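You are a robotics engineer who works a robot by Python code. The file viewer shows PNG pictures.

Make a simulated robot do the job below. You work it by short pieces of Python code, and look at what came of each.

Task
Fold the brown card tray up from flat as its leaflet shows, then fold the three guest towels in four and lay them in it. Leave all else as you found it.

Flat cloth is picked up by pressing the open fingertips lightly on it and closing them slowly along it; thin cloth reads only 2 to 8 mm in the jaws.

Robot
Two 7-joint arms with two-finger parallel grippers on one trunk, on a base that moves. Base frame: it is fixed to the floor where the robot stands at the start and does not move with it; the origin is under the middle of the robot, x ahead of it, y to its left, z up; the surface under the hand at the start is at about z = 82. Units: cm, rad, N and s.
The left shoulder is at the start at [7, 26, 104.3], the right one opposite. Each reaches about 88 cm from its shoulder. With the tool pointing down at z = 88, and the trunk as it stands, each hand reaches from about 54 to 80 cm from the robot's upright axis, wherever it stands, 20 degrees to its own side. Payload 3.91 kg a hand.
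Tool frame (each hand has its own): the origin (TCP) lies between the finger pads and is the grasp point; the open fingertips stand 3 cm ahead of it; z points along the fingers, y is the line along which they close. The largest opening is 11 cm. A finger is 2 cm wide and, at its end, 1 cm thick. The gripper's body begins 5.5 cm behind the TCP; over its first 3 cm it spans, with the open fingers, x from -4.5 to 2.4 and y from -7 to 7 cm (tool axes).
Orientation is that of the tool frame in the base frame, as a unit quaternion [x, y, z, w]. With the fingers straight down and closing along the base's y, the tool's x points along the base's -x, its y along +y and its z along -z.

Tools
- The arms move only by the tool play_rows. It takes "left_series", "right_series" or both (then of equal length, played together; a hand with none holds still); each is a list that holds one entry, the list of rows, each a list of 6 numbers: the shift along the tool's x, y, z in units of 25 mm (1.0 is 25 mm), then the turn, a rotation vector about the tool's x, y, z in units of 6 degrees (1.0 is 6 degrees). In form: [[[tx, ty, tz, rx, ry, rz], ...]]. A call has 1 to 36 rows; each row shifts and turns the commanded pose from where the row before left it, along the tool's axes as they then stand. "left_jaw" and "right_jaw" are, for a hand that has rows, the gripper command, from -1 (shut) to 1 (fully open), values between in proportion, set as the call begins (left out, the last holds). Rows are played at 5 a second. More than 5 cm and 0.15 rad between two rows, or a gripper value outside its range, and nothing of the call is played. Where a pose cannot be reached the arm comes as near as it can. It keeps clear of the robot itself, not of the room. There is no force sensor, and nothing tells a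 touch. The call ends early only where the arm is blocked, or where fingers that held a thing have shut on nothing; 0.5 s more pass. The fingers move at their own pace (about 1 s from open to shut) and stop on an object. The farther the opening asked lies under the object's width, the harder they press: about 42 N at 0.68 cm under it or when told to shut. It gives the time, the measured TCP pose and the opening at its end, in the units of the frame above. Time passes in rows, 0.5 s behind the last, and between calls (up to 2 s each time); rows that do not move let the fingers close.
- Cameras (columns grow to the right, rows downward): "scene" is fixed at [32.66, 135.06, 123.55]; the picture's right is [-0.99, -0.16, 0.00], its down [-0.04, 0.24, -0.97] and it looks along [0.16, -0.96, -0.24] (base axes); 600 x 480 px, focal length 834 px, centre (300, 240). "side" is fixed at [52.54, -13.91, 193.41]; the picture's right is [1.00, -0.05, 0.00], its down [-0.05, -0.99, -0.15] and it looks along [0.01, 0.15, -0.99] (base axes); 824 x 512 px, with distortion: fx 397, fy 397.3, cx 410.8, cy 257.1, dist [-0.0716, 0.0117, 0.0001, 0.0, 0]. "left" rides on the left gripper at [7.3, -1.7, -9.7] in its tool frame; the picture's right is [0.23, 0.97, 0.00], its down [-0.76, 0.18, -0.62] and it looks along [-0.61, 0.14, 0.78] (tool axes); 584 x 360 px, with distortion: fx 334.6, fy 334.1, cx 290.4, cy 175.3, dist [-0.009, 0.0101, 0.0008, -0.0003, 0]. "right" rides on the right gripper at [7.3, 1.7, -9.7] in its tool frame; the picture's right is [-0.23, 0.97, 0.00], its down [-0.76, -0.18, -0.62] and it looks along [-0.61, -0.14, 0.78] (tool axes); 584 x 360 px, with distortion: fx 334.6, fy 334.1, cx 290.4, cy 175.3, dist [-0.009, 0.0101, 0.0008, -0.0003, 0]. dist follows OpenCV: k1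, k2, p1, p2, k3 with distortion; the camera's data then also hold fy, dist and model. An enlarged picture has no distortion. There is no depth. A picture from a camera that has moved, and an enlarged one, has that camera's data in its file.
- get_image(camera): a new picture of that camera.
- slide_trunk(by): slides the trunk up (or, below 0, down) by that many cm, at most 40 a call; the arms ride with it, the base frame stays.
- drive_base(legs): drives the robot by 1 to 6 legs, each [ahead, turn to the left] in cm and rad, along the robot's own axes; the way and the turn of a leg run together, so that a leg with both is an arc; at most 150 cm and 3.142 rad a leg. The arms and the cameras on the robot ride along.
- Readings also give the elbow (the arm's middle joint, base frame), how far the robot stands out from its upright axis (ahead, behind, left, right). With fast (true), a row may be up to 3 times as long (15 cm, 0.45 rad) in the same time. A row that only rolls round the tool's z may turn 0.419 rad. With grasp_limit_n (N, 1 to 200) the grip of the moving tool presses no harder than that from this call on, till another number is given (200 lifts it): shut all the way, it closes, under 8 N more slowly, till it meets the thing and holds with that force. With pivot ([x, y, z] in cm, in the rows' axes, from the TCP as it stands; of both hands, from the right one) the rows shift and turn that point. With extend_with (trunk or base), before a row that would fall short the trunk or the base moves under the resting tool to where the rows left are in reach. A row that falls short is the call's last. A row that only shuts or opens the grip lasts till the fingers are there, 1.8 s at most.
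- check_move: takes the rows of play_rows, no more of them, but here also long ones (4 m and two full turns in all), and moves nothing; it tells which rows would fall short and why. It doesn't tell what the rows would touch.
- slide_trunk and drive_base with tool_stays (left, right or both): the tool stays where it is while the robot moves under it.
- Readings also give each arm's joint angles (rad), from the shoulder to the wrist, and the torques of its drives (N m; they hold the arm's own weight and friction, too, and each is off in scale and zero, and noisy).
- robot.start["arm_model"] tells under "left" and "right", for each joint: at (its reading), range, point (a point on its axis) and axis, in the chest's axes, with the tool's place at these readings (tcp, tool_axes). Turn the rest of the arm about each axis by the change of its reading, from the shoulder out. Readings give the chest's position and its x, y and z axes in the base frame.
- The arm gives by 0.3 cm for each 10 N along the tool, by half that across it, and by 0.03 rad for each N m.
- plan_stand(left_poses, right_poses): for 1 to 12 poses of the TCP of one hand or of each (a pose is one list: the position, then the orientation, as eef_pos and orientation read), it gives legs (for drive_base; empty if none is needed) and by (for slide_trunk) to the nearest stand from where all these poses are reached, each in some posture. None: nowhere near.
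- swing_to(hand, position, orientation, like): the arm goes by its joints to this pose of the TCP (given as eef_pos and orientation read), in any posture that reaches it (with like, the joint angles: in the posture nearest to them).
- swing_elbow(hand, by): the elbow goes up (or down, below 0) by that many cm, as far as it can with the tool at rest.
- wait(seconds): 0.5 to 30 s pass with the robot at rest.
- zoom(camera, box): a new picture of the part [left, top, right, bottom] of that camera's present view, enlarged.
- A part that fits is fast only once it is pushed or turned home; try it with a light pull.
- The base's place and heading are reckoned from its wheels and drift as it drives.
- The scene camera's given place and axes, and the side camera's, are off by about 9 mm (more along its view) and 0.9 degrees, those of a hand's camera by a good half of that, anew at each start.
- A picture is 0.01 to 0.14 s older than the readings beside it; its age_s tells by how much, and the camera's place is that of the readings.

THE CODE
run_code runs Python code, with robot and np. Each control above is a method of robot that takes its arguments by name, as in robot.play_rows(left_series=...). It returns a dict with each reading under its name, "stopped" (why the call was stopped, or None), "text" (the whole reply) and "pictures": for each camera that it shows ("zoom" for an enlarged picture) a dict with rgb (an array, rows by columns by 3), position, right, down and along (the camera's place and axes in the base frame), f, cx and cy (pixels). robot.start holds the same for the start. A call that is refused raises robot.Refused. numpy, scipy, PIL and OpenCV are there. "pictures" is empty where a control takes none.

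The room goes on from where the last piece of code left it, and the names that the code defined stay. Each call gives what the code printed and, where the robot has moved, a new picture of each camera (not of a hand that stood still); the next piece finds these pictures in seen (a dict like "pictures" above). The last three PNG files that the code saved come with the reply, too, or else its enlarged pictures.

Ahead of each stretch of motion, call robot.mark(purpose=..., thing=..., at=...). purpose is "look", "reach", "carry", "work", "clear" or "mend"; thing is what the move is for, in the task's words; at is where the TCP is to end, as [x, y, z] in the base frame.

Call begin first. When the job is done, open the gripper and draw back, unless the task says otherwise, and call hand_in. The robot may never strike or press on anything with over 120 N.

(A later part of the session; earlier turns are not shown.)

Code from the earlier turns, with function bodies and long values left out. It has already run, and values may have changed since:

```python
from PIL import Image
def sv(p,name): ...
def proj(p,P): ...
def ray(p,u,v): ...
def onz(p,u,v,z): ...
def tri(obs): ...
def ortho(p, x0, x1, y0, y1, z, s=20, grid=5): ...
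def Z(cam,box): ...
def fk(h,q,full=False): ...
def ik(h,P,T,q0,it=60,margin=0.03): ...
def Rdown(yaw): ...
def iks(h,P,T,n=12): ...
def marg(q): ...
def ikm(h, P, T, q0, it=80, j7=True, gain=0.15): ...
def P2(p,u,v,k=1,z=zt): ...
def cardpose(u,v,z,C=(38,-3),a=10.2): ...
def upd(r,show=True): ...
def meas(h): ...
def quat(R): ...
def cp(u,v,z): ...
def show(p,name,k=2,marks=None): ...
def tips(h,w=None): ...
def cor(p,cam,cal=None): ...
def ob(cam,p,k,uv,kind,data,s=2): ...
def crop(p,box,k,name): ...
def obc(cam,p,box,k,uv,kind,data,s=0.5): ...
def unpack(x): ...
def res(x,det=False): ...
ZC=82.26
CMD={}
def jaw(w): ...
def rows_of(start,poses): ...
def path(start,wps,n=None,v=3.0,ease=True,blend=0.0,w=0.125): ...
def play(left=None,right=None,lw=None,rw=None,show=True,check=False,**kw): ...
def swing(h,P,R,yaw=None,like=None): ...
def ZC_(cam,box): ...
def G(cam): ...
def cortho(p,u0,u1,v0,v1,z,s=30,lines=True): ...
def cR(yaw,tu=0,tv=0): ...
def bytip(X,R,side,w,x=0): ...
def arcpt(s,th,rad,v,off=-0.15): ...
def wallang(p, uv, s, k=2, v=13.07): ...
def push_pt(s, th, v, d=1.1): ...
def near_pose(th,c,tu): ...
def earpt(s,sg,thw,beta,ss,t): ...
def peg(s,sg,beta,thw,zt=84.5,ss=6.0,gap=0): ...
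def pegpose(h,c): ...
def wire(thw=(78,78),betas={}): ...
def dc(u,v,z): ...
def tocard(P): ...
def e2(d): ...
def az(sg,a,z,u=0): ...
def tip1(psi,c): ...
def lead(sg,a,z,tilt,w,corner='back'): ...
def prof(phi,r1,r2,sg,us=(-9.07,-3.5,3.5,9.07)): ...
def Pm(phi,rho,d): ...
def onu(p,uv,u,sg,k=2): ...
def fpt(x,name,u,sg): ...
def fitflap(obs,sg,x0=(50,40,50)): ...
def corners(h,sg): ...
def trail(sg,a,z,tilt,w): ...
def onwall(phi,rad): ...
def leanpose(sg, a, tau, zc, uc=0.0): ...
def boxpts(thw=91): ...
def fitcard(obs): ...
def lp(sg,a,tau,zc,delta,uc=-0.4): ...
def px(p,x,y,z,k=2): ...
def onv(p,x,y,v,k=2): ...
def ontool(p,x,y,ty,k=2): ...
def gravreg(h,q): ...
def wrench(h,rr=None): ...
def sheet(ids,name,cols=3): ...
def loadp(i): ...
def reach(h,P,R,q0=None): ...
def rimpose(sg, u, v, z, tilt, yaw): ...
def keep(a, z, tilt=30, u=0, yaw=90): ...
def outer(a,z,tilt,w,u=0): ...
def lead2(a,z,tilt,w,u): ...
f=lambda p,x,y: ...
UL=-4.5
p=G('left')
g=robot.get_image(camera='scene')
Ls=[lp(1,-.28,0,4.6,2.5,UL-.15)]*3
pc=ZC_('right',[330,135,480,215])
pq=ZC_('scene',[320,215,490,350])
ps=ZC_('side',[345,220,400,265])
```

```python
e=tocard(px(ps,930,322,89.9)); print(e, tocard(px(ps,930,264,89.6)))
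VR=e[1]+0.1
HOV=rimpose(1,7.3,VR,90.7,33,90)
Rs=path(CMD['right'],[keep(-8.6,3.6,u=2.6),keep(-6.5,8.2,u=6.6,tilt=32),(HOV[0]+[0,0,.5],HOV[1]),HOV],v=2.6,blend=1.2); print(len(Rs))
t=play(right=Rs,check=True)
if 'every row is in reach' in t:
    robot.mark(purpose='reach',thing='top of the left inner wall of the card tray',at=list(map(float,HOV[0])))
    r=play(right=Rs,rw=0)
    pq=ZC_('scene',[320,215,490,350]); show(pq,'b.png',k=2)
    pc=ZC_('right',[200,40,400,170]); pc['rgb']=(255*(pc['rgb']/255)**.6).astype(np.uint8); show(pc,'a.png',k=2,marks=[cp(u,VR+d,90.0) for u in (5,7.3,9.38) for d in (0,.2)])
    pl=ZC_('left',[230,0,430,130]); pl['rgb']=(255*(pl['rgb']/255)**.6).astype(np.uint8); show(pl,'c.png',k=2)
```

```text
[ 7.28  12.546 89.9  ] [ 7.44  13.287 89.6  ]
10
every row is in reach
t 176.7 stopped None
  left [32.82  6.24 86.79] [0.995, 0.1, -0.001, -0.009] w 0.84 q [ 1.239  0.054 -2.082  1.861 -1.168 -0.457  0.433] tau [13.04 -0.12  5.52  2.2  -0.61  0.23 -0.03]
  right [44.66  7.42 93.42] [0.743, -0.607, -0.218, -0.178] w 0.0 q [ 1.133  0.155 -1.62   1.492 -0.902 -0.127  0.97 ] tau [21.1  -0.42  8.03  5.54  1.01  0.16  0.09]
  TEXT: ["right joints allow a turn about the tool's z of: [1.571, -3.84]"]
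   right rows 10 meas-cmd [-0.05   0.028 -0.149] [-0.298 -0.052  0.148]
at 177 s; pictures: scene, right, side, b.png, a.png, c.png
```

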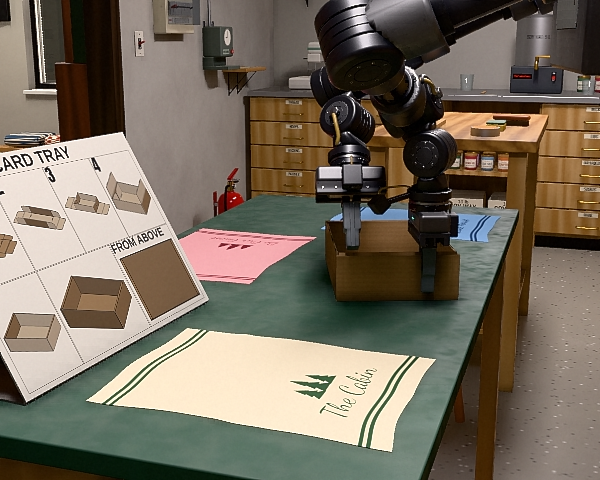

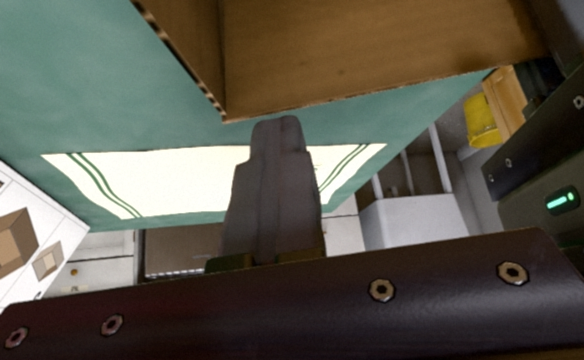

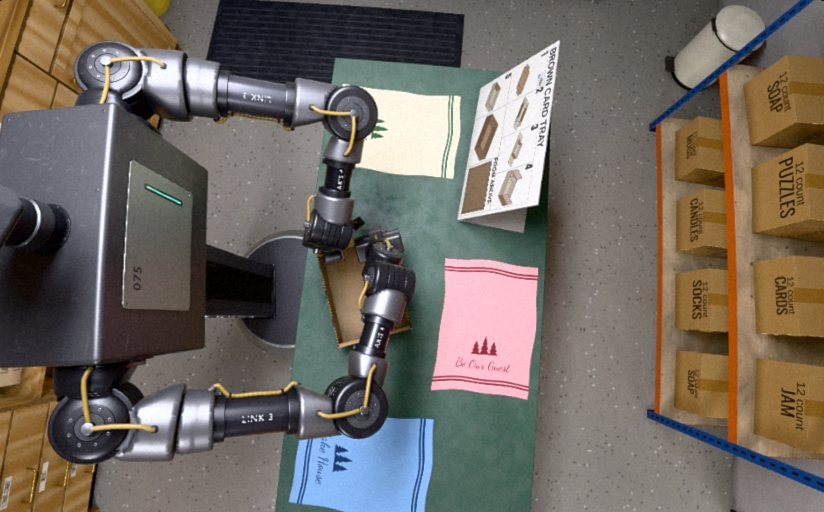

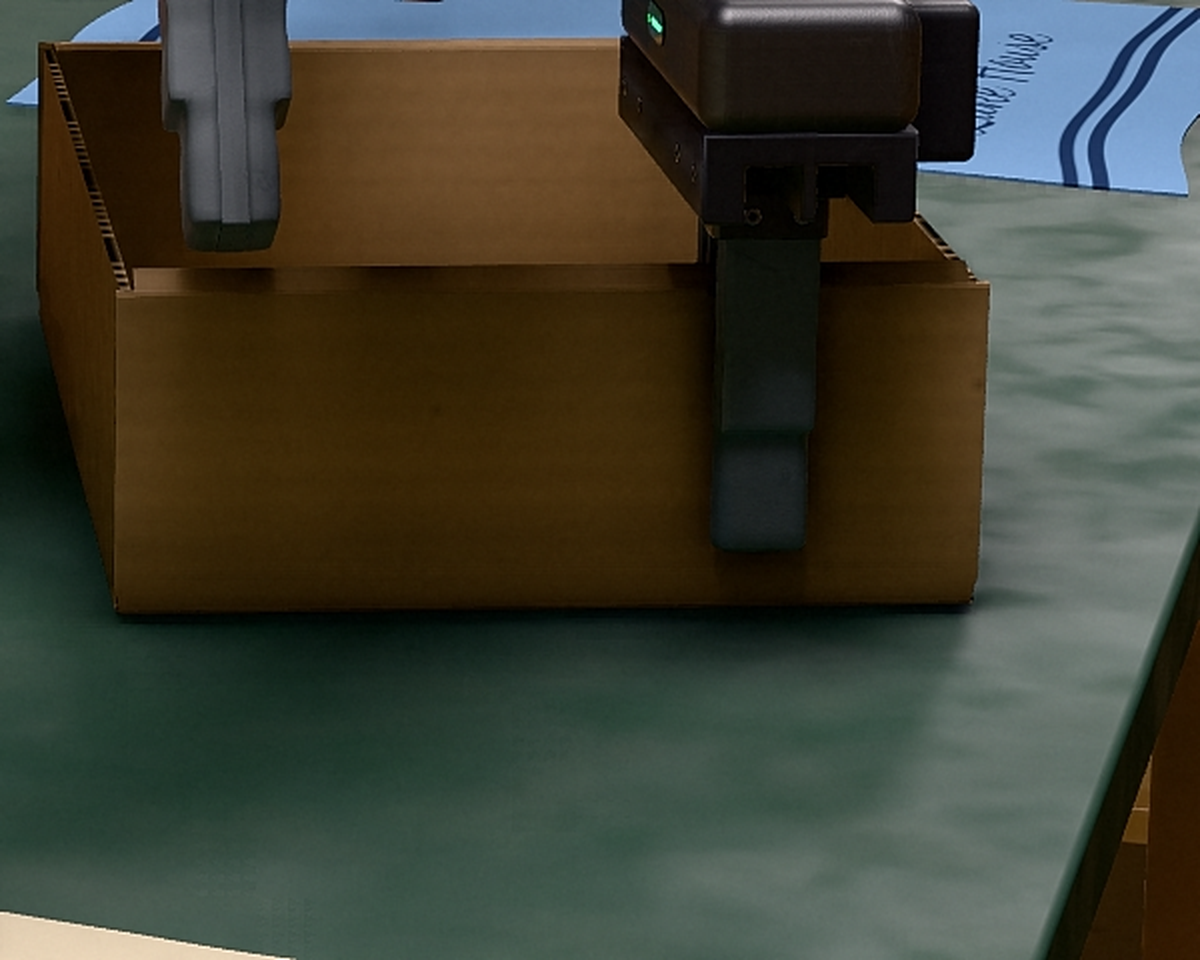

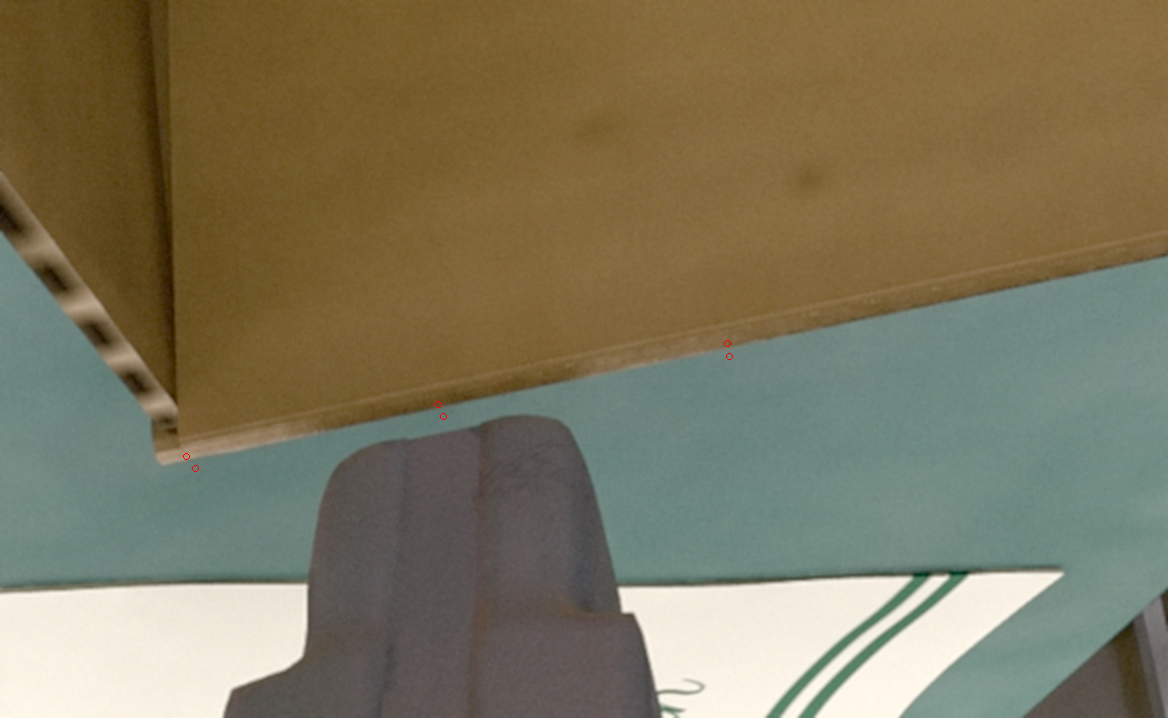

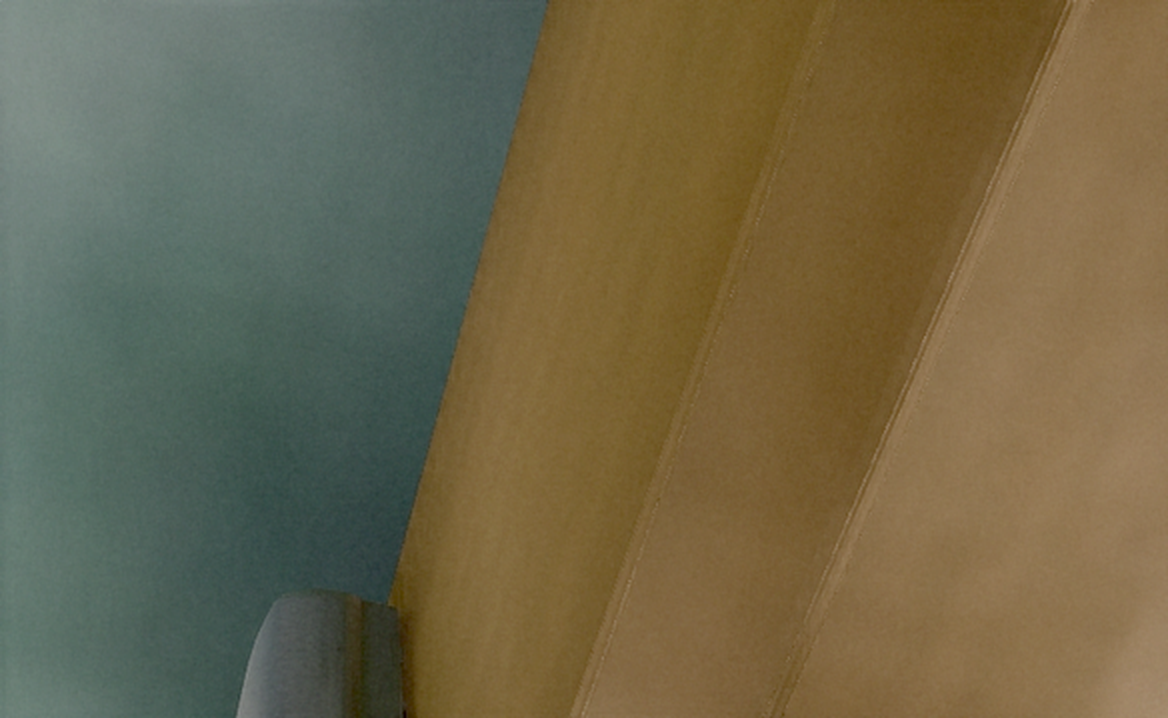

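```python
tgt=rimpose(1,7.3,VR+.03,88.6,33,90)
robot.mark(purpose='work',thing='left inner wall of the card tray: press its top home',at=list(map(float,tgt[0])))
Lt=lp(1,-.28,0,4.25,2.5,UL-.15)
r=play(right=path(CMD['right'],[tgt],n=4,ease=False),left=path(CMD['left'],[Lt],n=4,ease=False),show=False)
r=play(left=[Lt]*2,lw=0,grasp_limit_n=7); corners('left',1)
pq=ZC_('scene',[320,215,490,350]); show(pq,'b.png',k=2)
pc=G('right'); pc['rgb']=(255*(pc['rgb']/255)**.6).astype(np.uint8); show(pc,'a.png',k=2)
ps=ZC_('side',[335,220,400,275]); ps['rgb']=(255*(ps['rgb']/255)**.6).astype(np.uint8); show(ps,'c.png',k=2)
```

```text
left rows 4 meas-cmd [ 0.075 -0.079  0.25 ] [-1.664 -0.302  0.119]
   right rows 4 meas-cmd [-0.084  0.018  1.311] [ 0.646 -0.215  0.154]
t 178.2 stopped None
  left [32.8   6.25 86.61] [0.995, 0.101, -0.001, -0.006] w 0.87 q [ 1.234  0.061 -2.082  1.854 -1.157 -0.459  0.414] tau [11.03 -0.95  3.62  3.24 -0.7   0.87  0.05]
  right [44.63  7.44 92.77] [0.742, -0.604, -0.223, -0.186] w 0.0 q [ 1.115  0.157 -1.621  1.466 -0.878 -0.113  0.934] tau [ 9.6   2.94 -2.5   0.77 -2.35 -2.04  0.01]
  TEXT: ["left joints allow a turn about the tool's z of: [3.491, -2.618]"]
   left rows 2 meas-cmd [ 0.065 -0.079  0.24 ] [-1.777 -0.315  0.233]
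lead back [-1.769  1.473]; lead pad [-0.769  1.485]; trail pad [0.101 1.496];
at 178 s; pictures: scene, right, side, b.png, a.png, c.png
```

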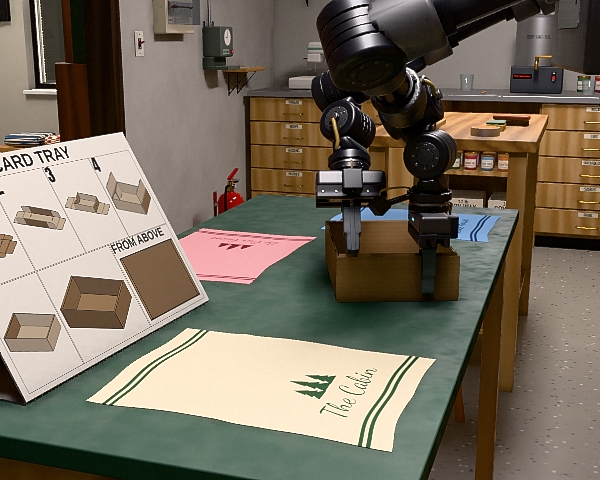

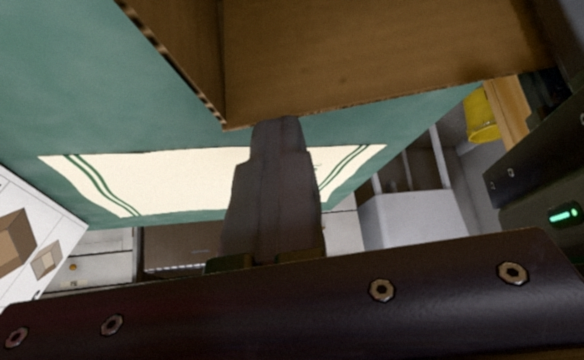

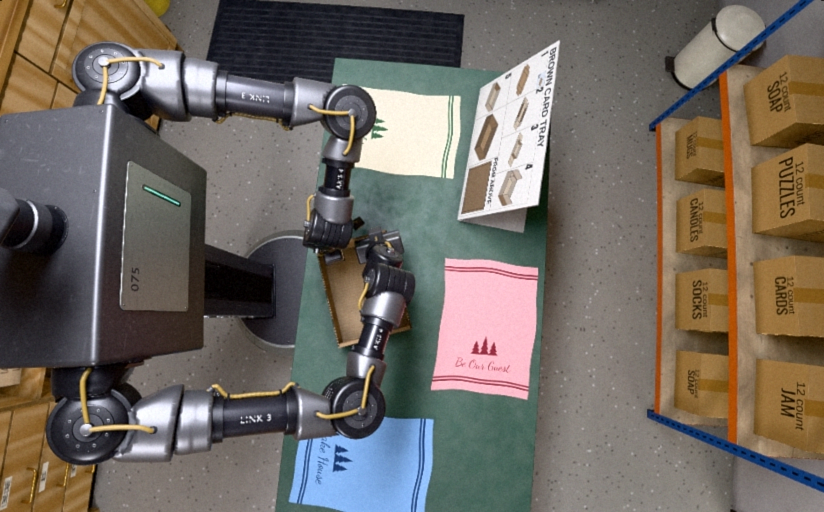

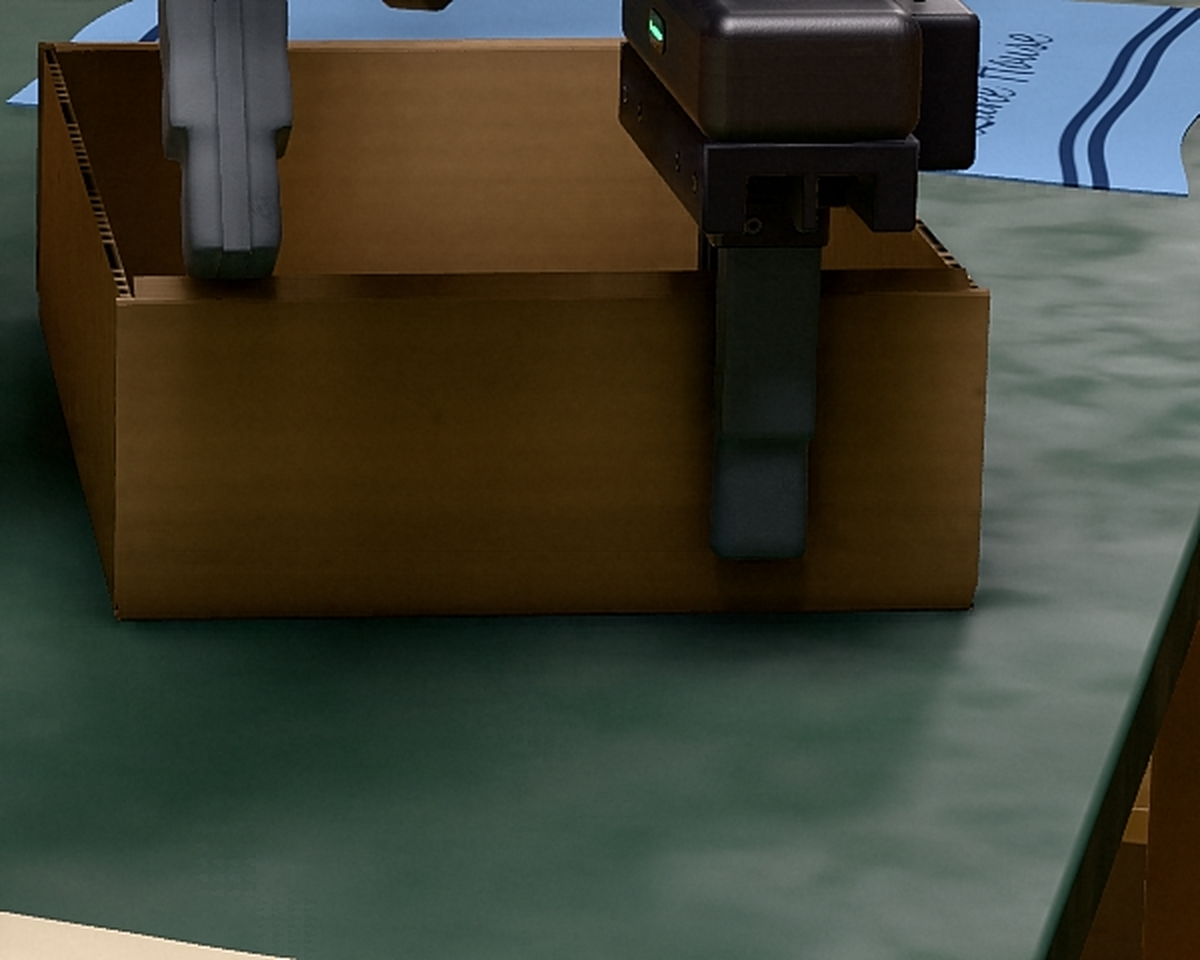

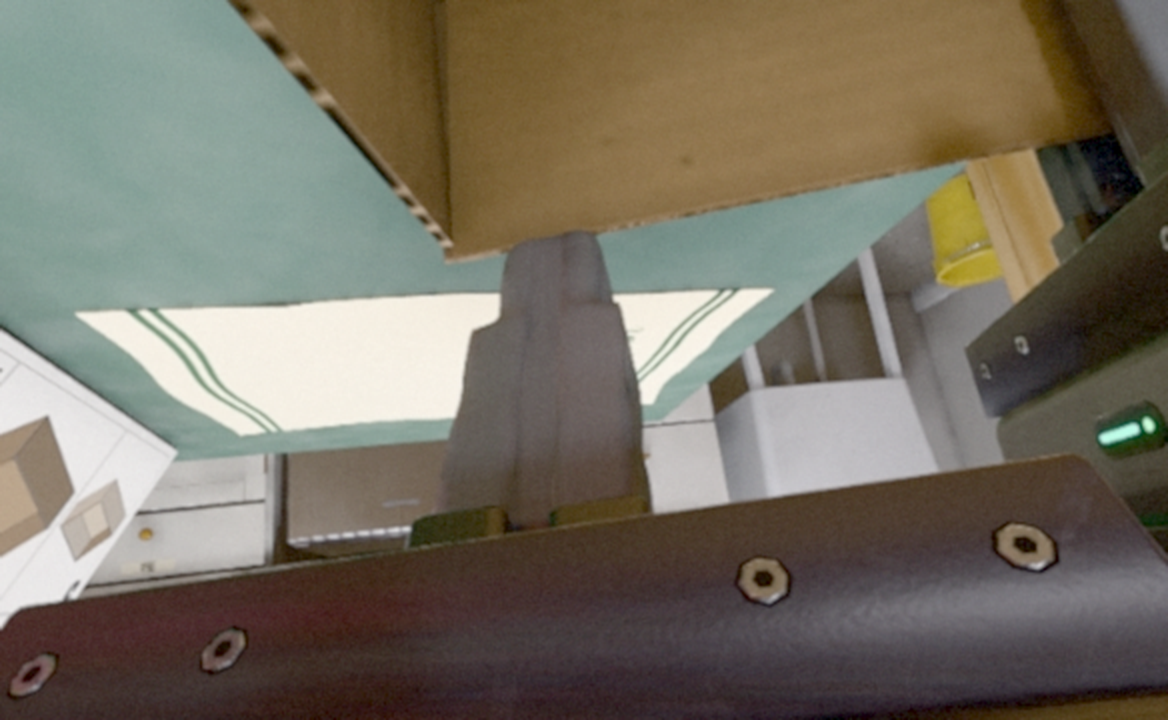

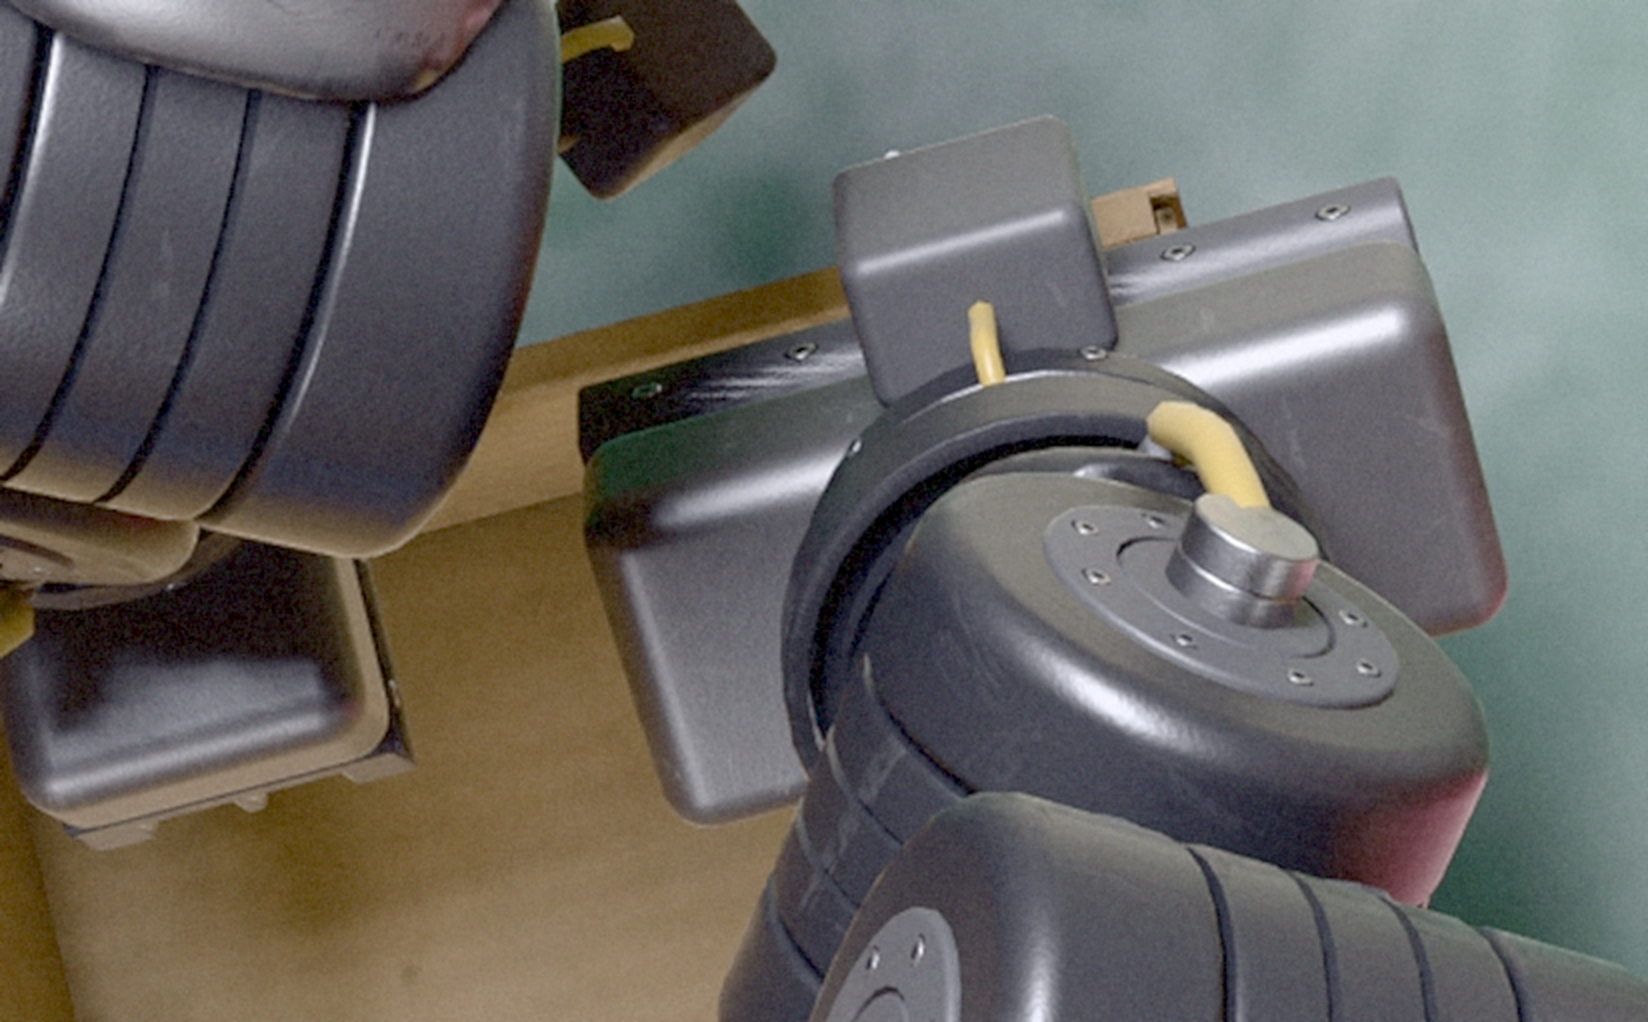

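```python
Lt=lp(1,-.25,0,4.35,2.5,UL-.15)
robot.mark(purpose='work',thing='left inner wall of the card tray: press its top home',at=list(map(float,CMD['right'][0])))
r=play(left=[Lt]*2,lw=1.25,grasp_limit_n=200); corners('left',1)
print(tocard(meas('right')[0]), meas('right')[0]-CMD['right'][0])
pq=ZC_('scene',[320,215,490,350]); show(pq,'b.png',k=2)
pc=G('right'); pc['rgb']=(255*(pc['rgb']/255)**.6).astype(np.uint8); show(pc,'a.png',k=2)
```

```text
t 179.6 stopped None
  left [32.64  6.28 86.45] [0.995, 0.101, -0.001, -0.024] w 1.3 q [ 1.234  0.033 -2.089  1.834 -1.187 -0.442  0.44 ] tau [14.83 -1.39  7.27  2.42 -0.28 -0.18 -0.07]
  right [44.63  7.44 92.56] [0.742, -0.605, -0.223, -0.184] w 0.0 q [ 1.114  0.155 -1.623  1.463 -0.878 -0.115  0.932] tau [11.09  2.14 -1.03  1.51 -1.9  -1.7   0.04]
  TEXT: ["left joints allow a turn about the tool's z of: [3.491, -2.618]"]
   left rows 2 meas-cmd [-0.089 -0.078 -0.02 ] [ 0.274 -0.111  0.229]
lead back [-1.813  1.254]; lead pad [-0.815  1.302]; trail pad [0.484 1.365]; 
[ 7.231 11.766 92.56 ] [-0.074  0.018  1.091]
at 180 s; pictures: scene, left, side, b.png, a.png
```

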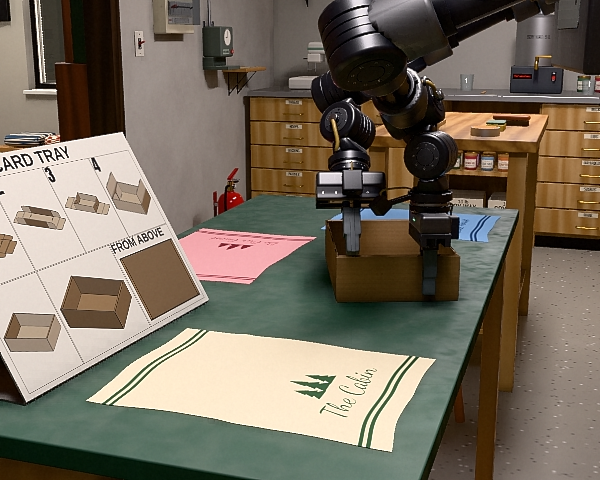

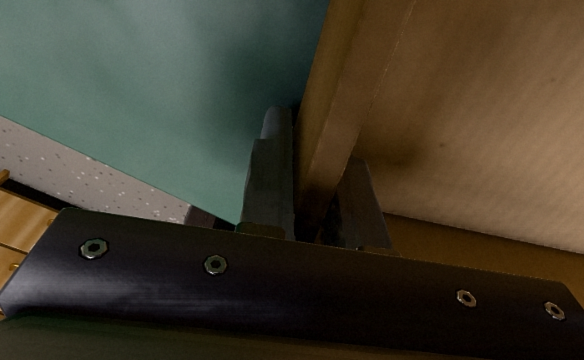

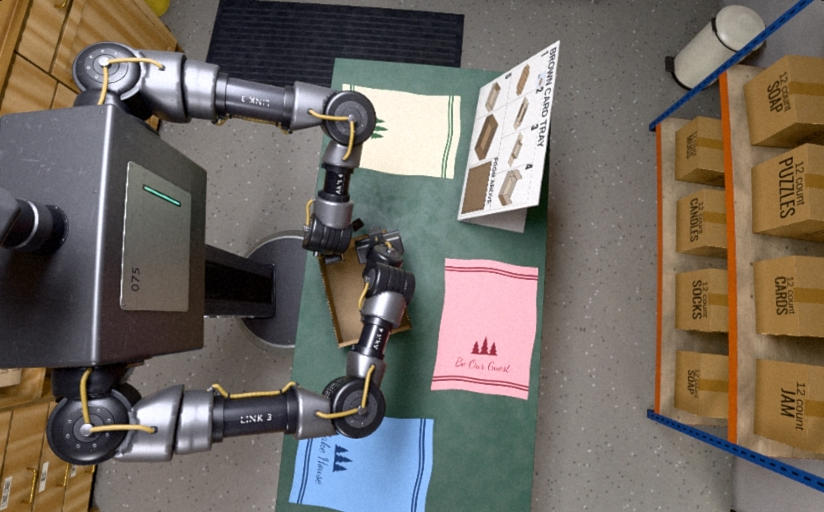

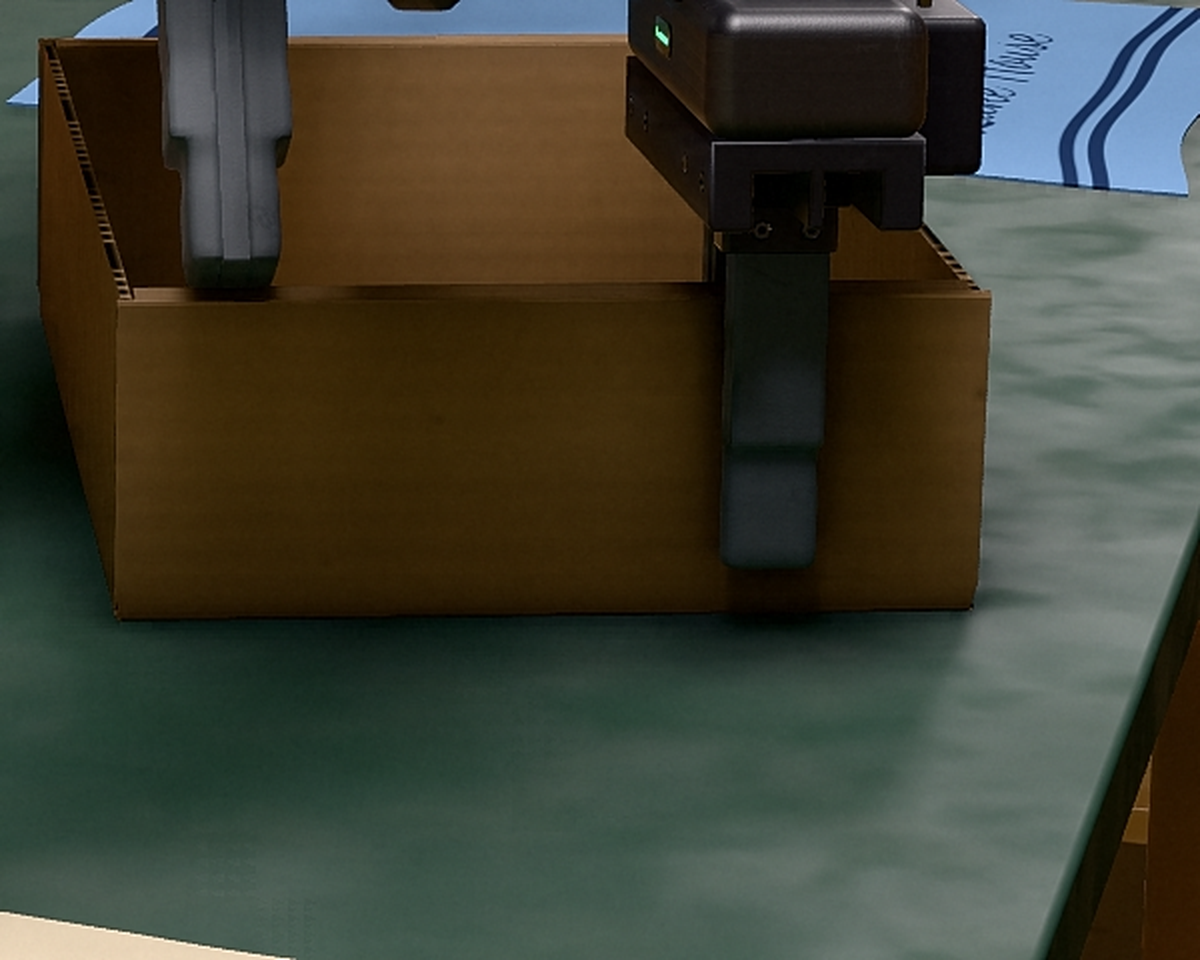

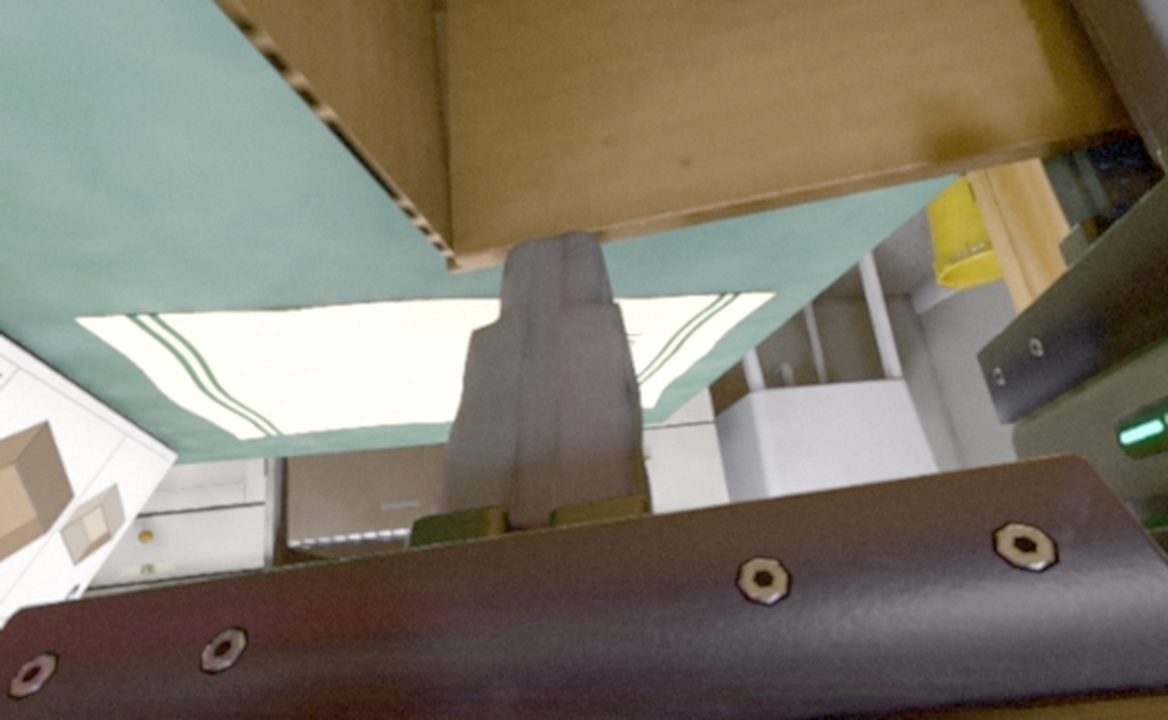

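```python
tgt=rimpose(1,7.3,VR+.03,88.35,33,90)
r=play(right=[tgt],show=False); z1=meas('right')[0][2]; print('pressed',z1)
pq=ZC_('scene',[330,235,480,315]); show(pq,'a.png',k=2)
Rt=rimpose(1,6.8,8.5,92.5,30,90)
Lt=lp(1,0,0,7.5,1,UL-.15)
robot.mark(purpose='clear',thing='left end wall of the card tray',at=list(map(float,Lt[0])))
r=play(left=path(CMD['left'],[lp(1,-.2,0,4.6,2,UL-.15),Lt],n=5,ease=False),right=path(CMD['right'],[rimpose(1,7.3,VR,90.3,33,90),Rt],n=5,ease=False),lw=4.5,grasp_limit_n=200)
pq=ZC_('scene',[320,215,490,350]); show(pq,'b.png',k=2)
pc=G('right'); pc['rgb']=(255*(pc['rgb']/255)**.6).astype(np.uint8); show(pc,'c.png',k=2)
```

```text
right rows 1 meas-cmd [-0.064 -0.002  1.301] [ 0.741 -0.151  0.26 ]
pressed 92.52
t 182.5 stopped None
  left [32.55  6.45 89.58] [0.995, 0.1, -0.004, -0.013] w 4.5 q [ 1.288  0.052 -2.051  1.944 -1.229 -0.422  0.517] tau [13.77 -1.03  6.67  2.97 -0.03 -0.15 -0.02]
  right [45.    3.31 95.3 ] [0.747, -0.612, -0.201, -0.164] w 0.0 q [ 1.173  0.243 -1.597  1.6   -0.979 -0.136  1.014] tau [21.04 -0.34  8.17  5.05  1.01  0.19  0.06]
  TEXT: ["left joints allow a turn about the tool's z of: [3.665, -2.443]", "right joints allow a turn about the tool's z of: [2.094, -4.363]"]
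   left rows 5 meas-cmd [-0.13  -0.153 -0.04 ] [0.457 0.406 0.121]
   right rows 5 meas-cmd [-0.012 -0.042 -0.115] [0.06  0.071 0.002]
at 182 s; pictures: scene, right, left, side, a.png, b.png, c.png
```

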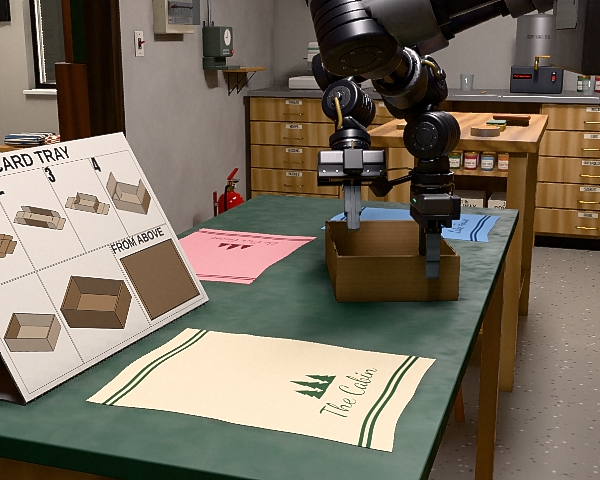

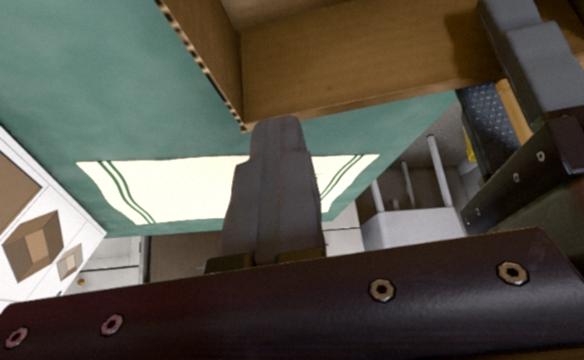

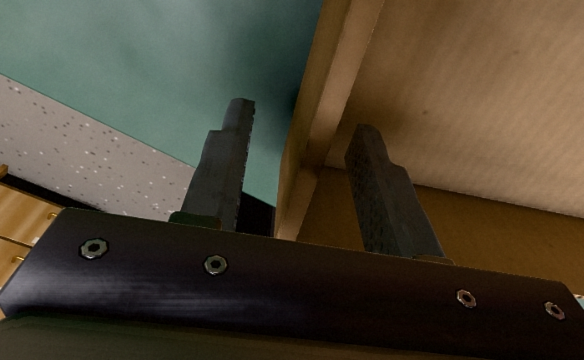

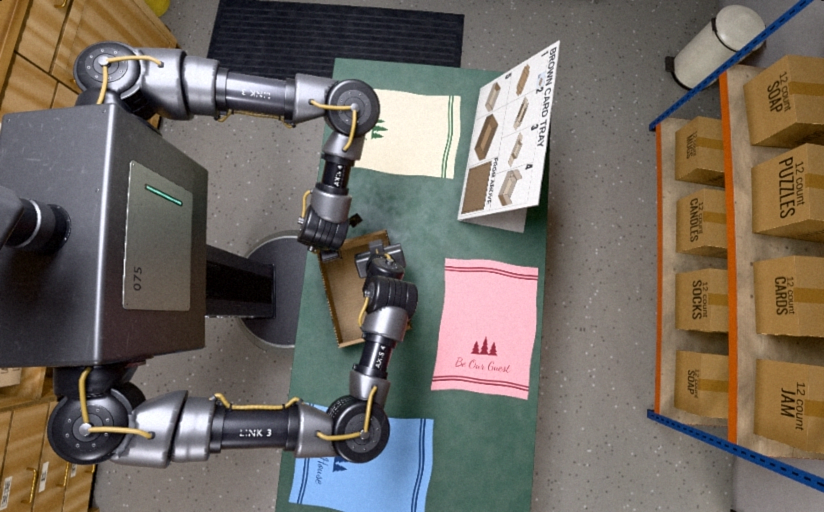

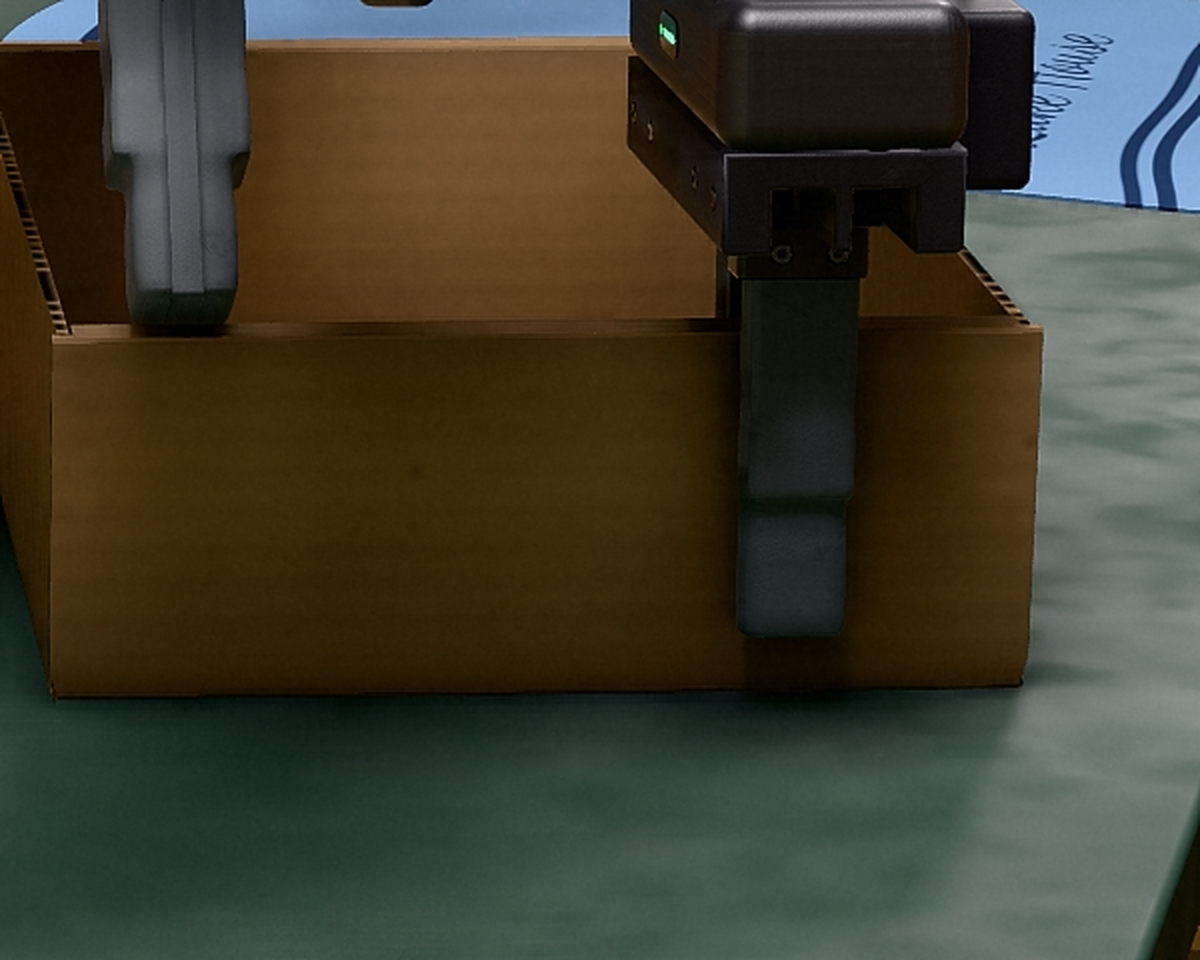

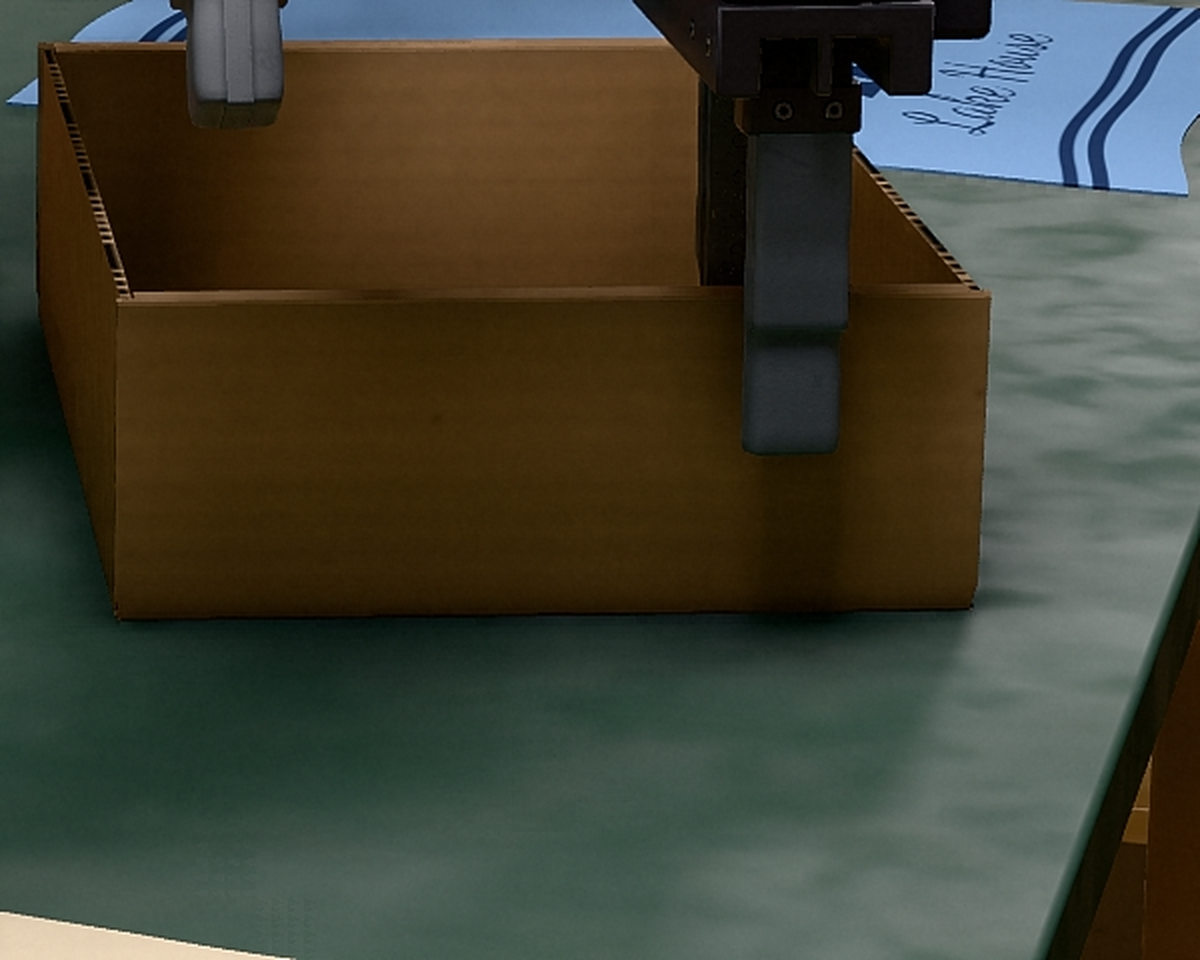

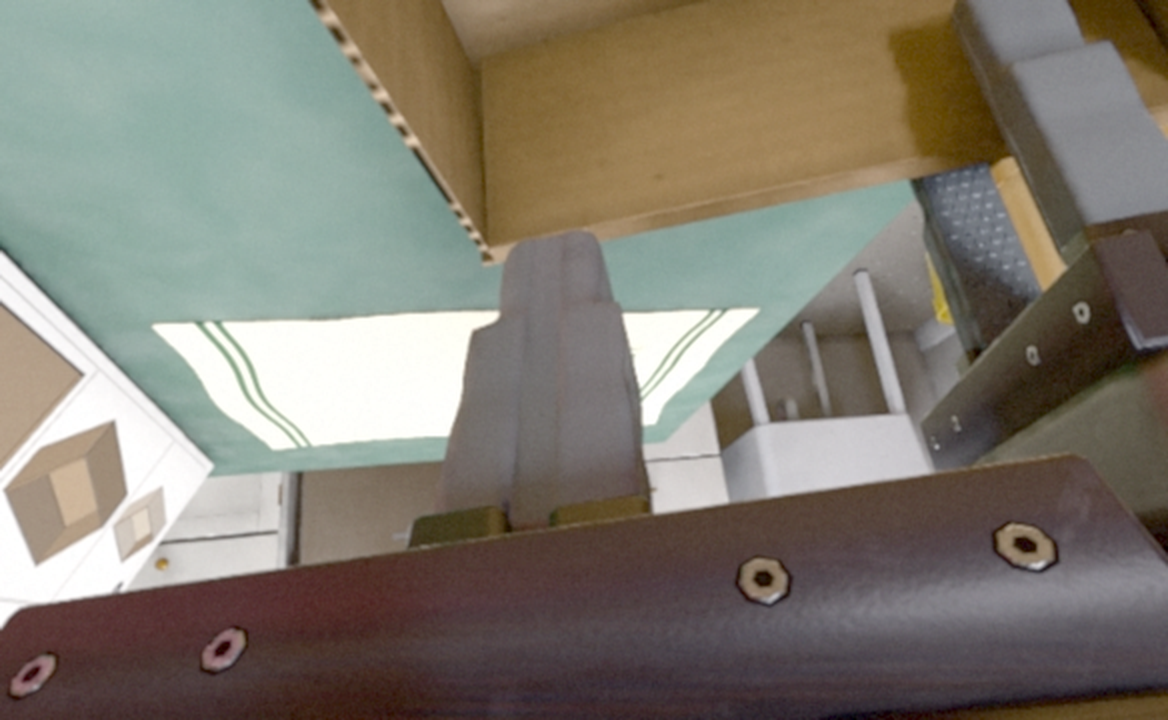

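```python
pp=ZC_('side',[420,245,550,410]); show(pp,'a.png',k=2)
pq=ZC_('scene',[80,315,260,440]); show(pq,'b.png',k=2)
pl=ZC_('side',[450,30,570,230]); im=Image.fromarray(pl['rgb']).rotate(90,expand=True); im=im.resize((im.width*2,im.height*2),Image.LANCZOS); im.save('c.png')
```

```text
at 182 s; pictures: a.png, b.png, c.png
```

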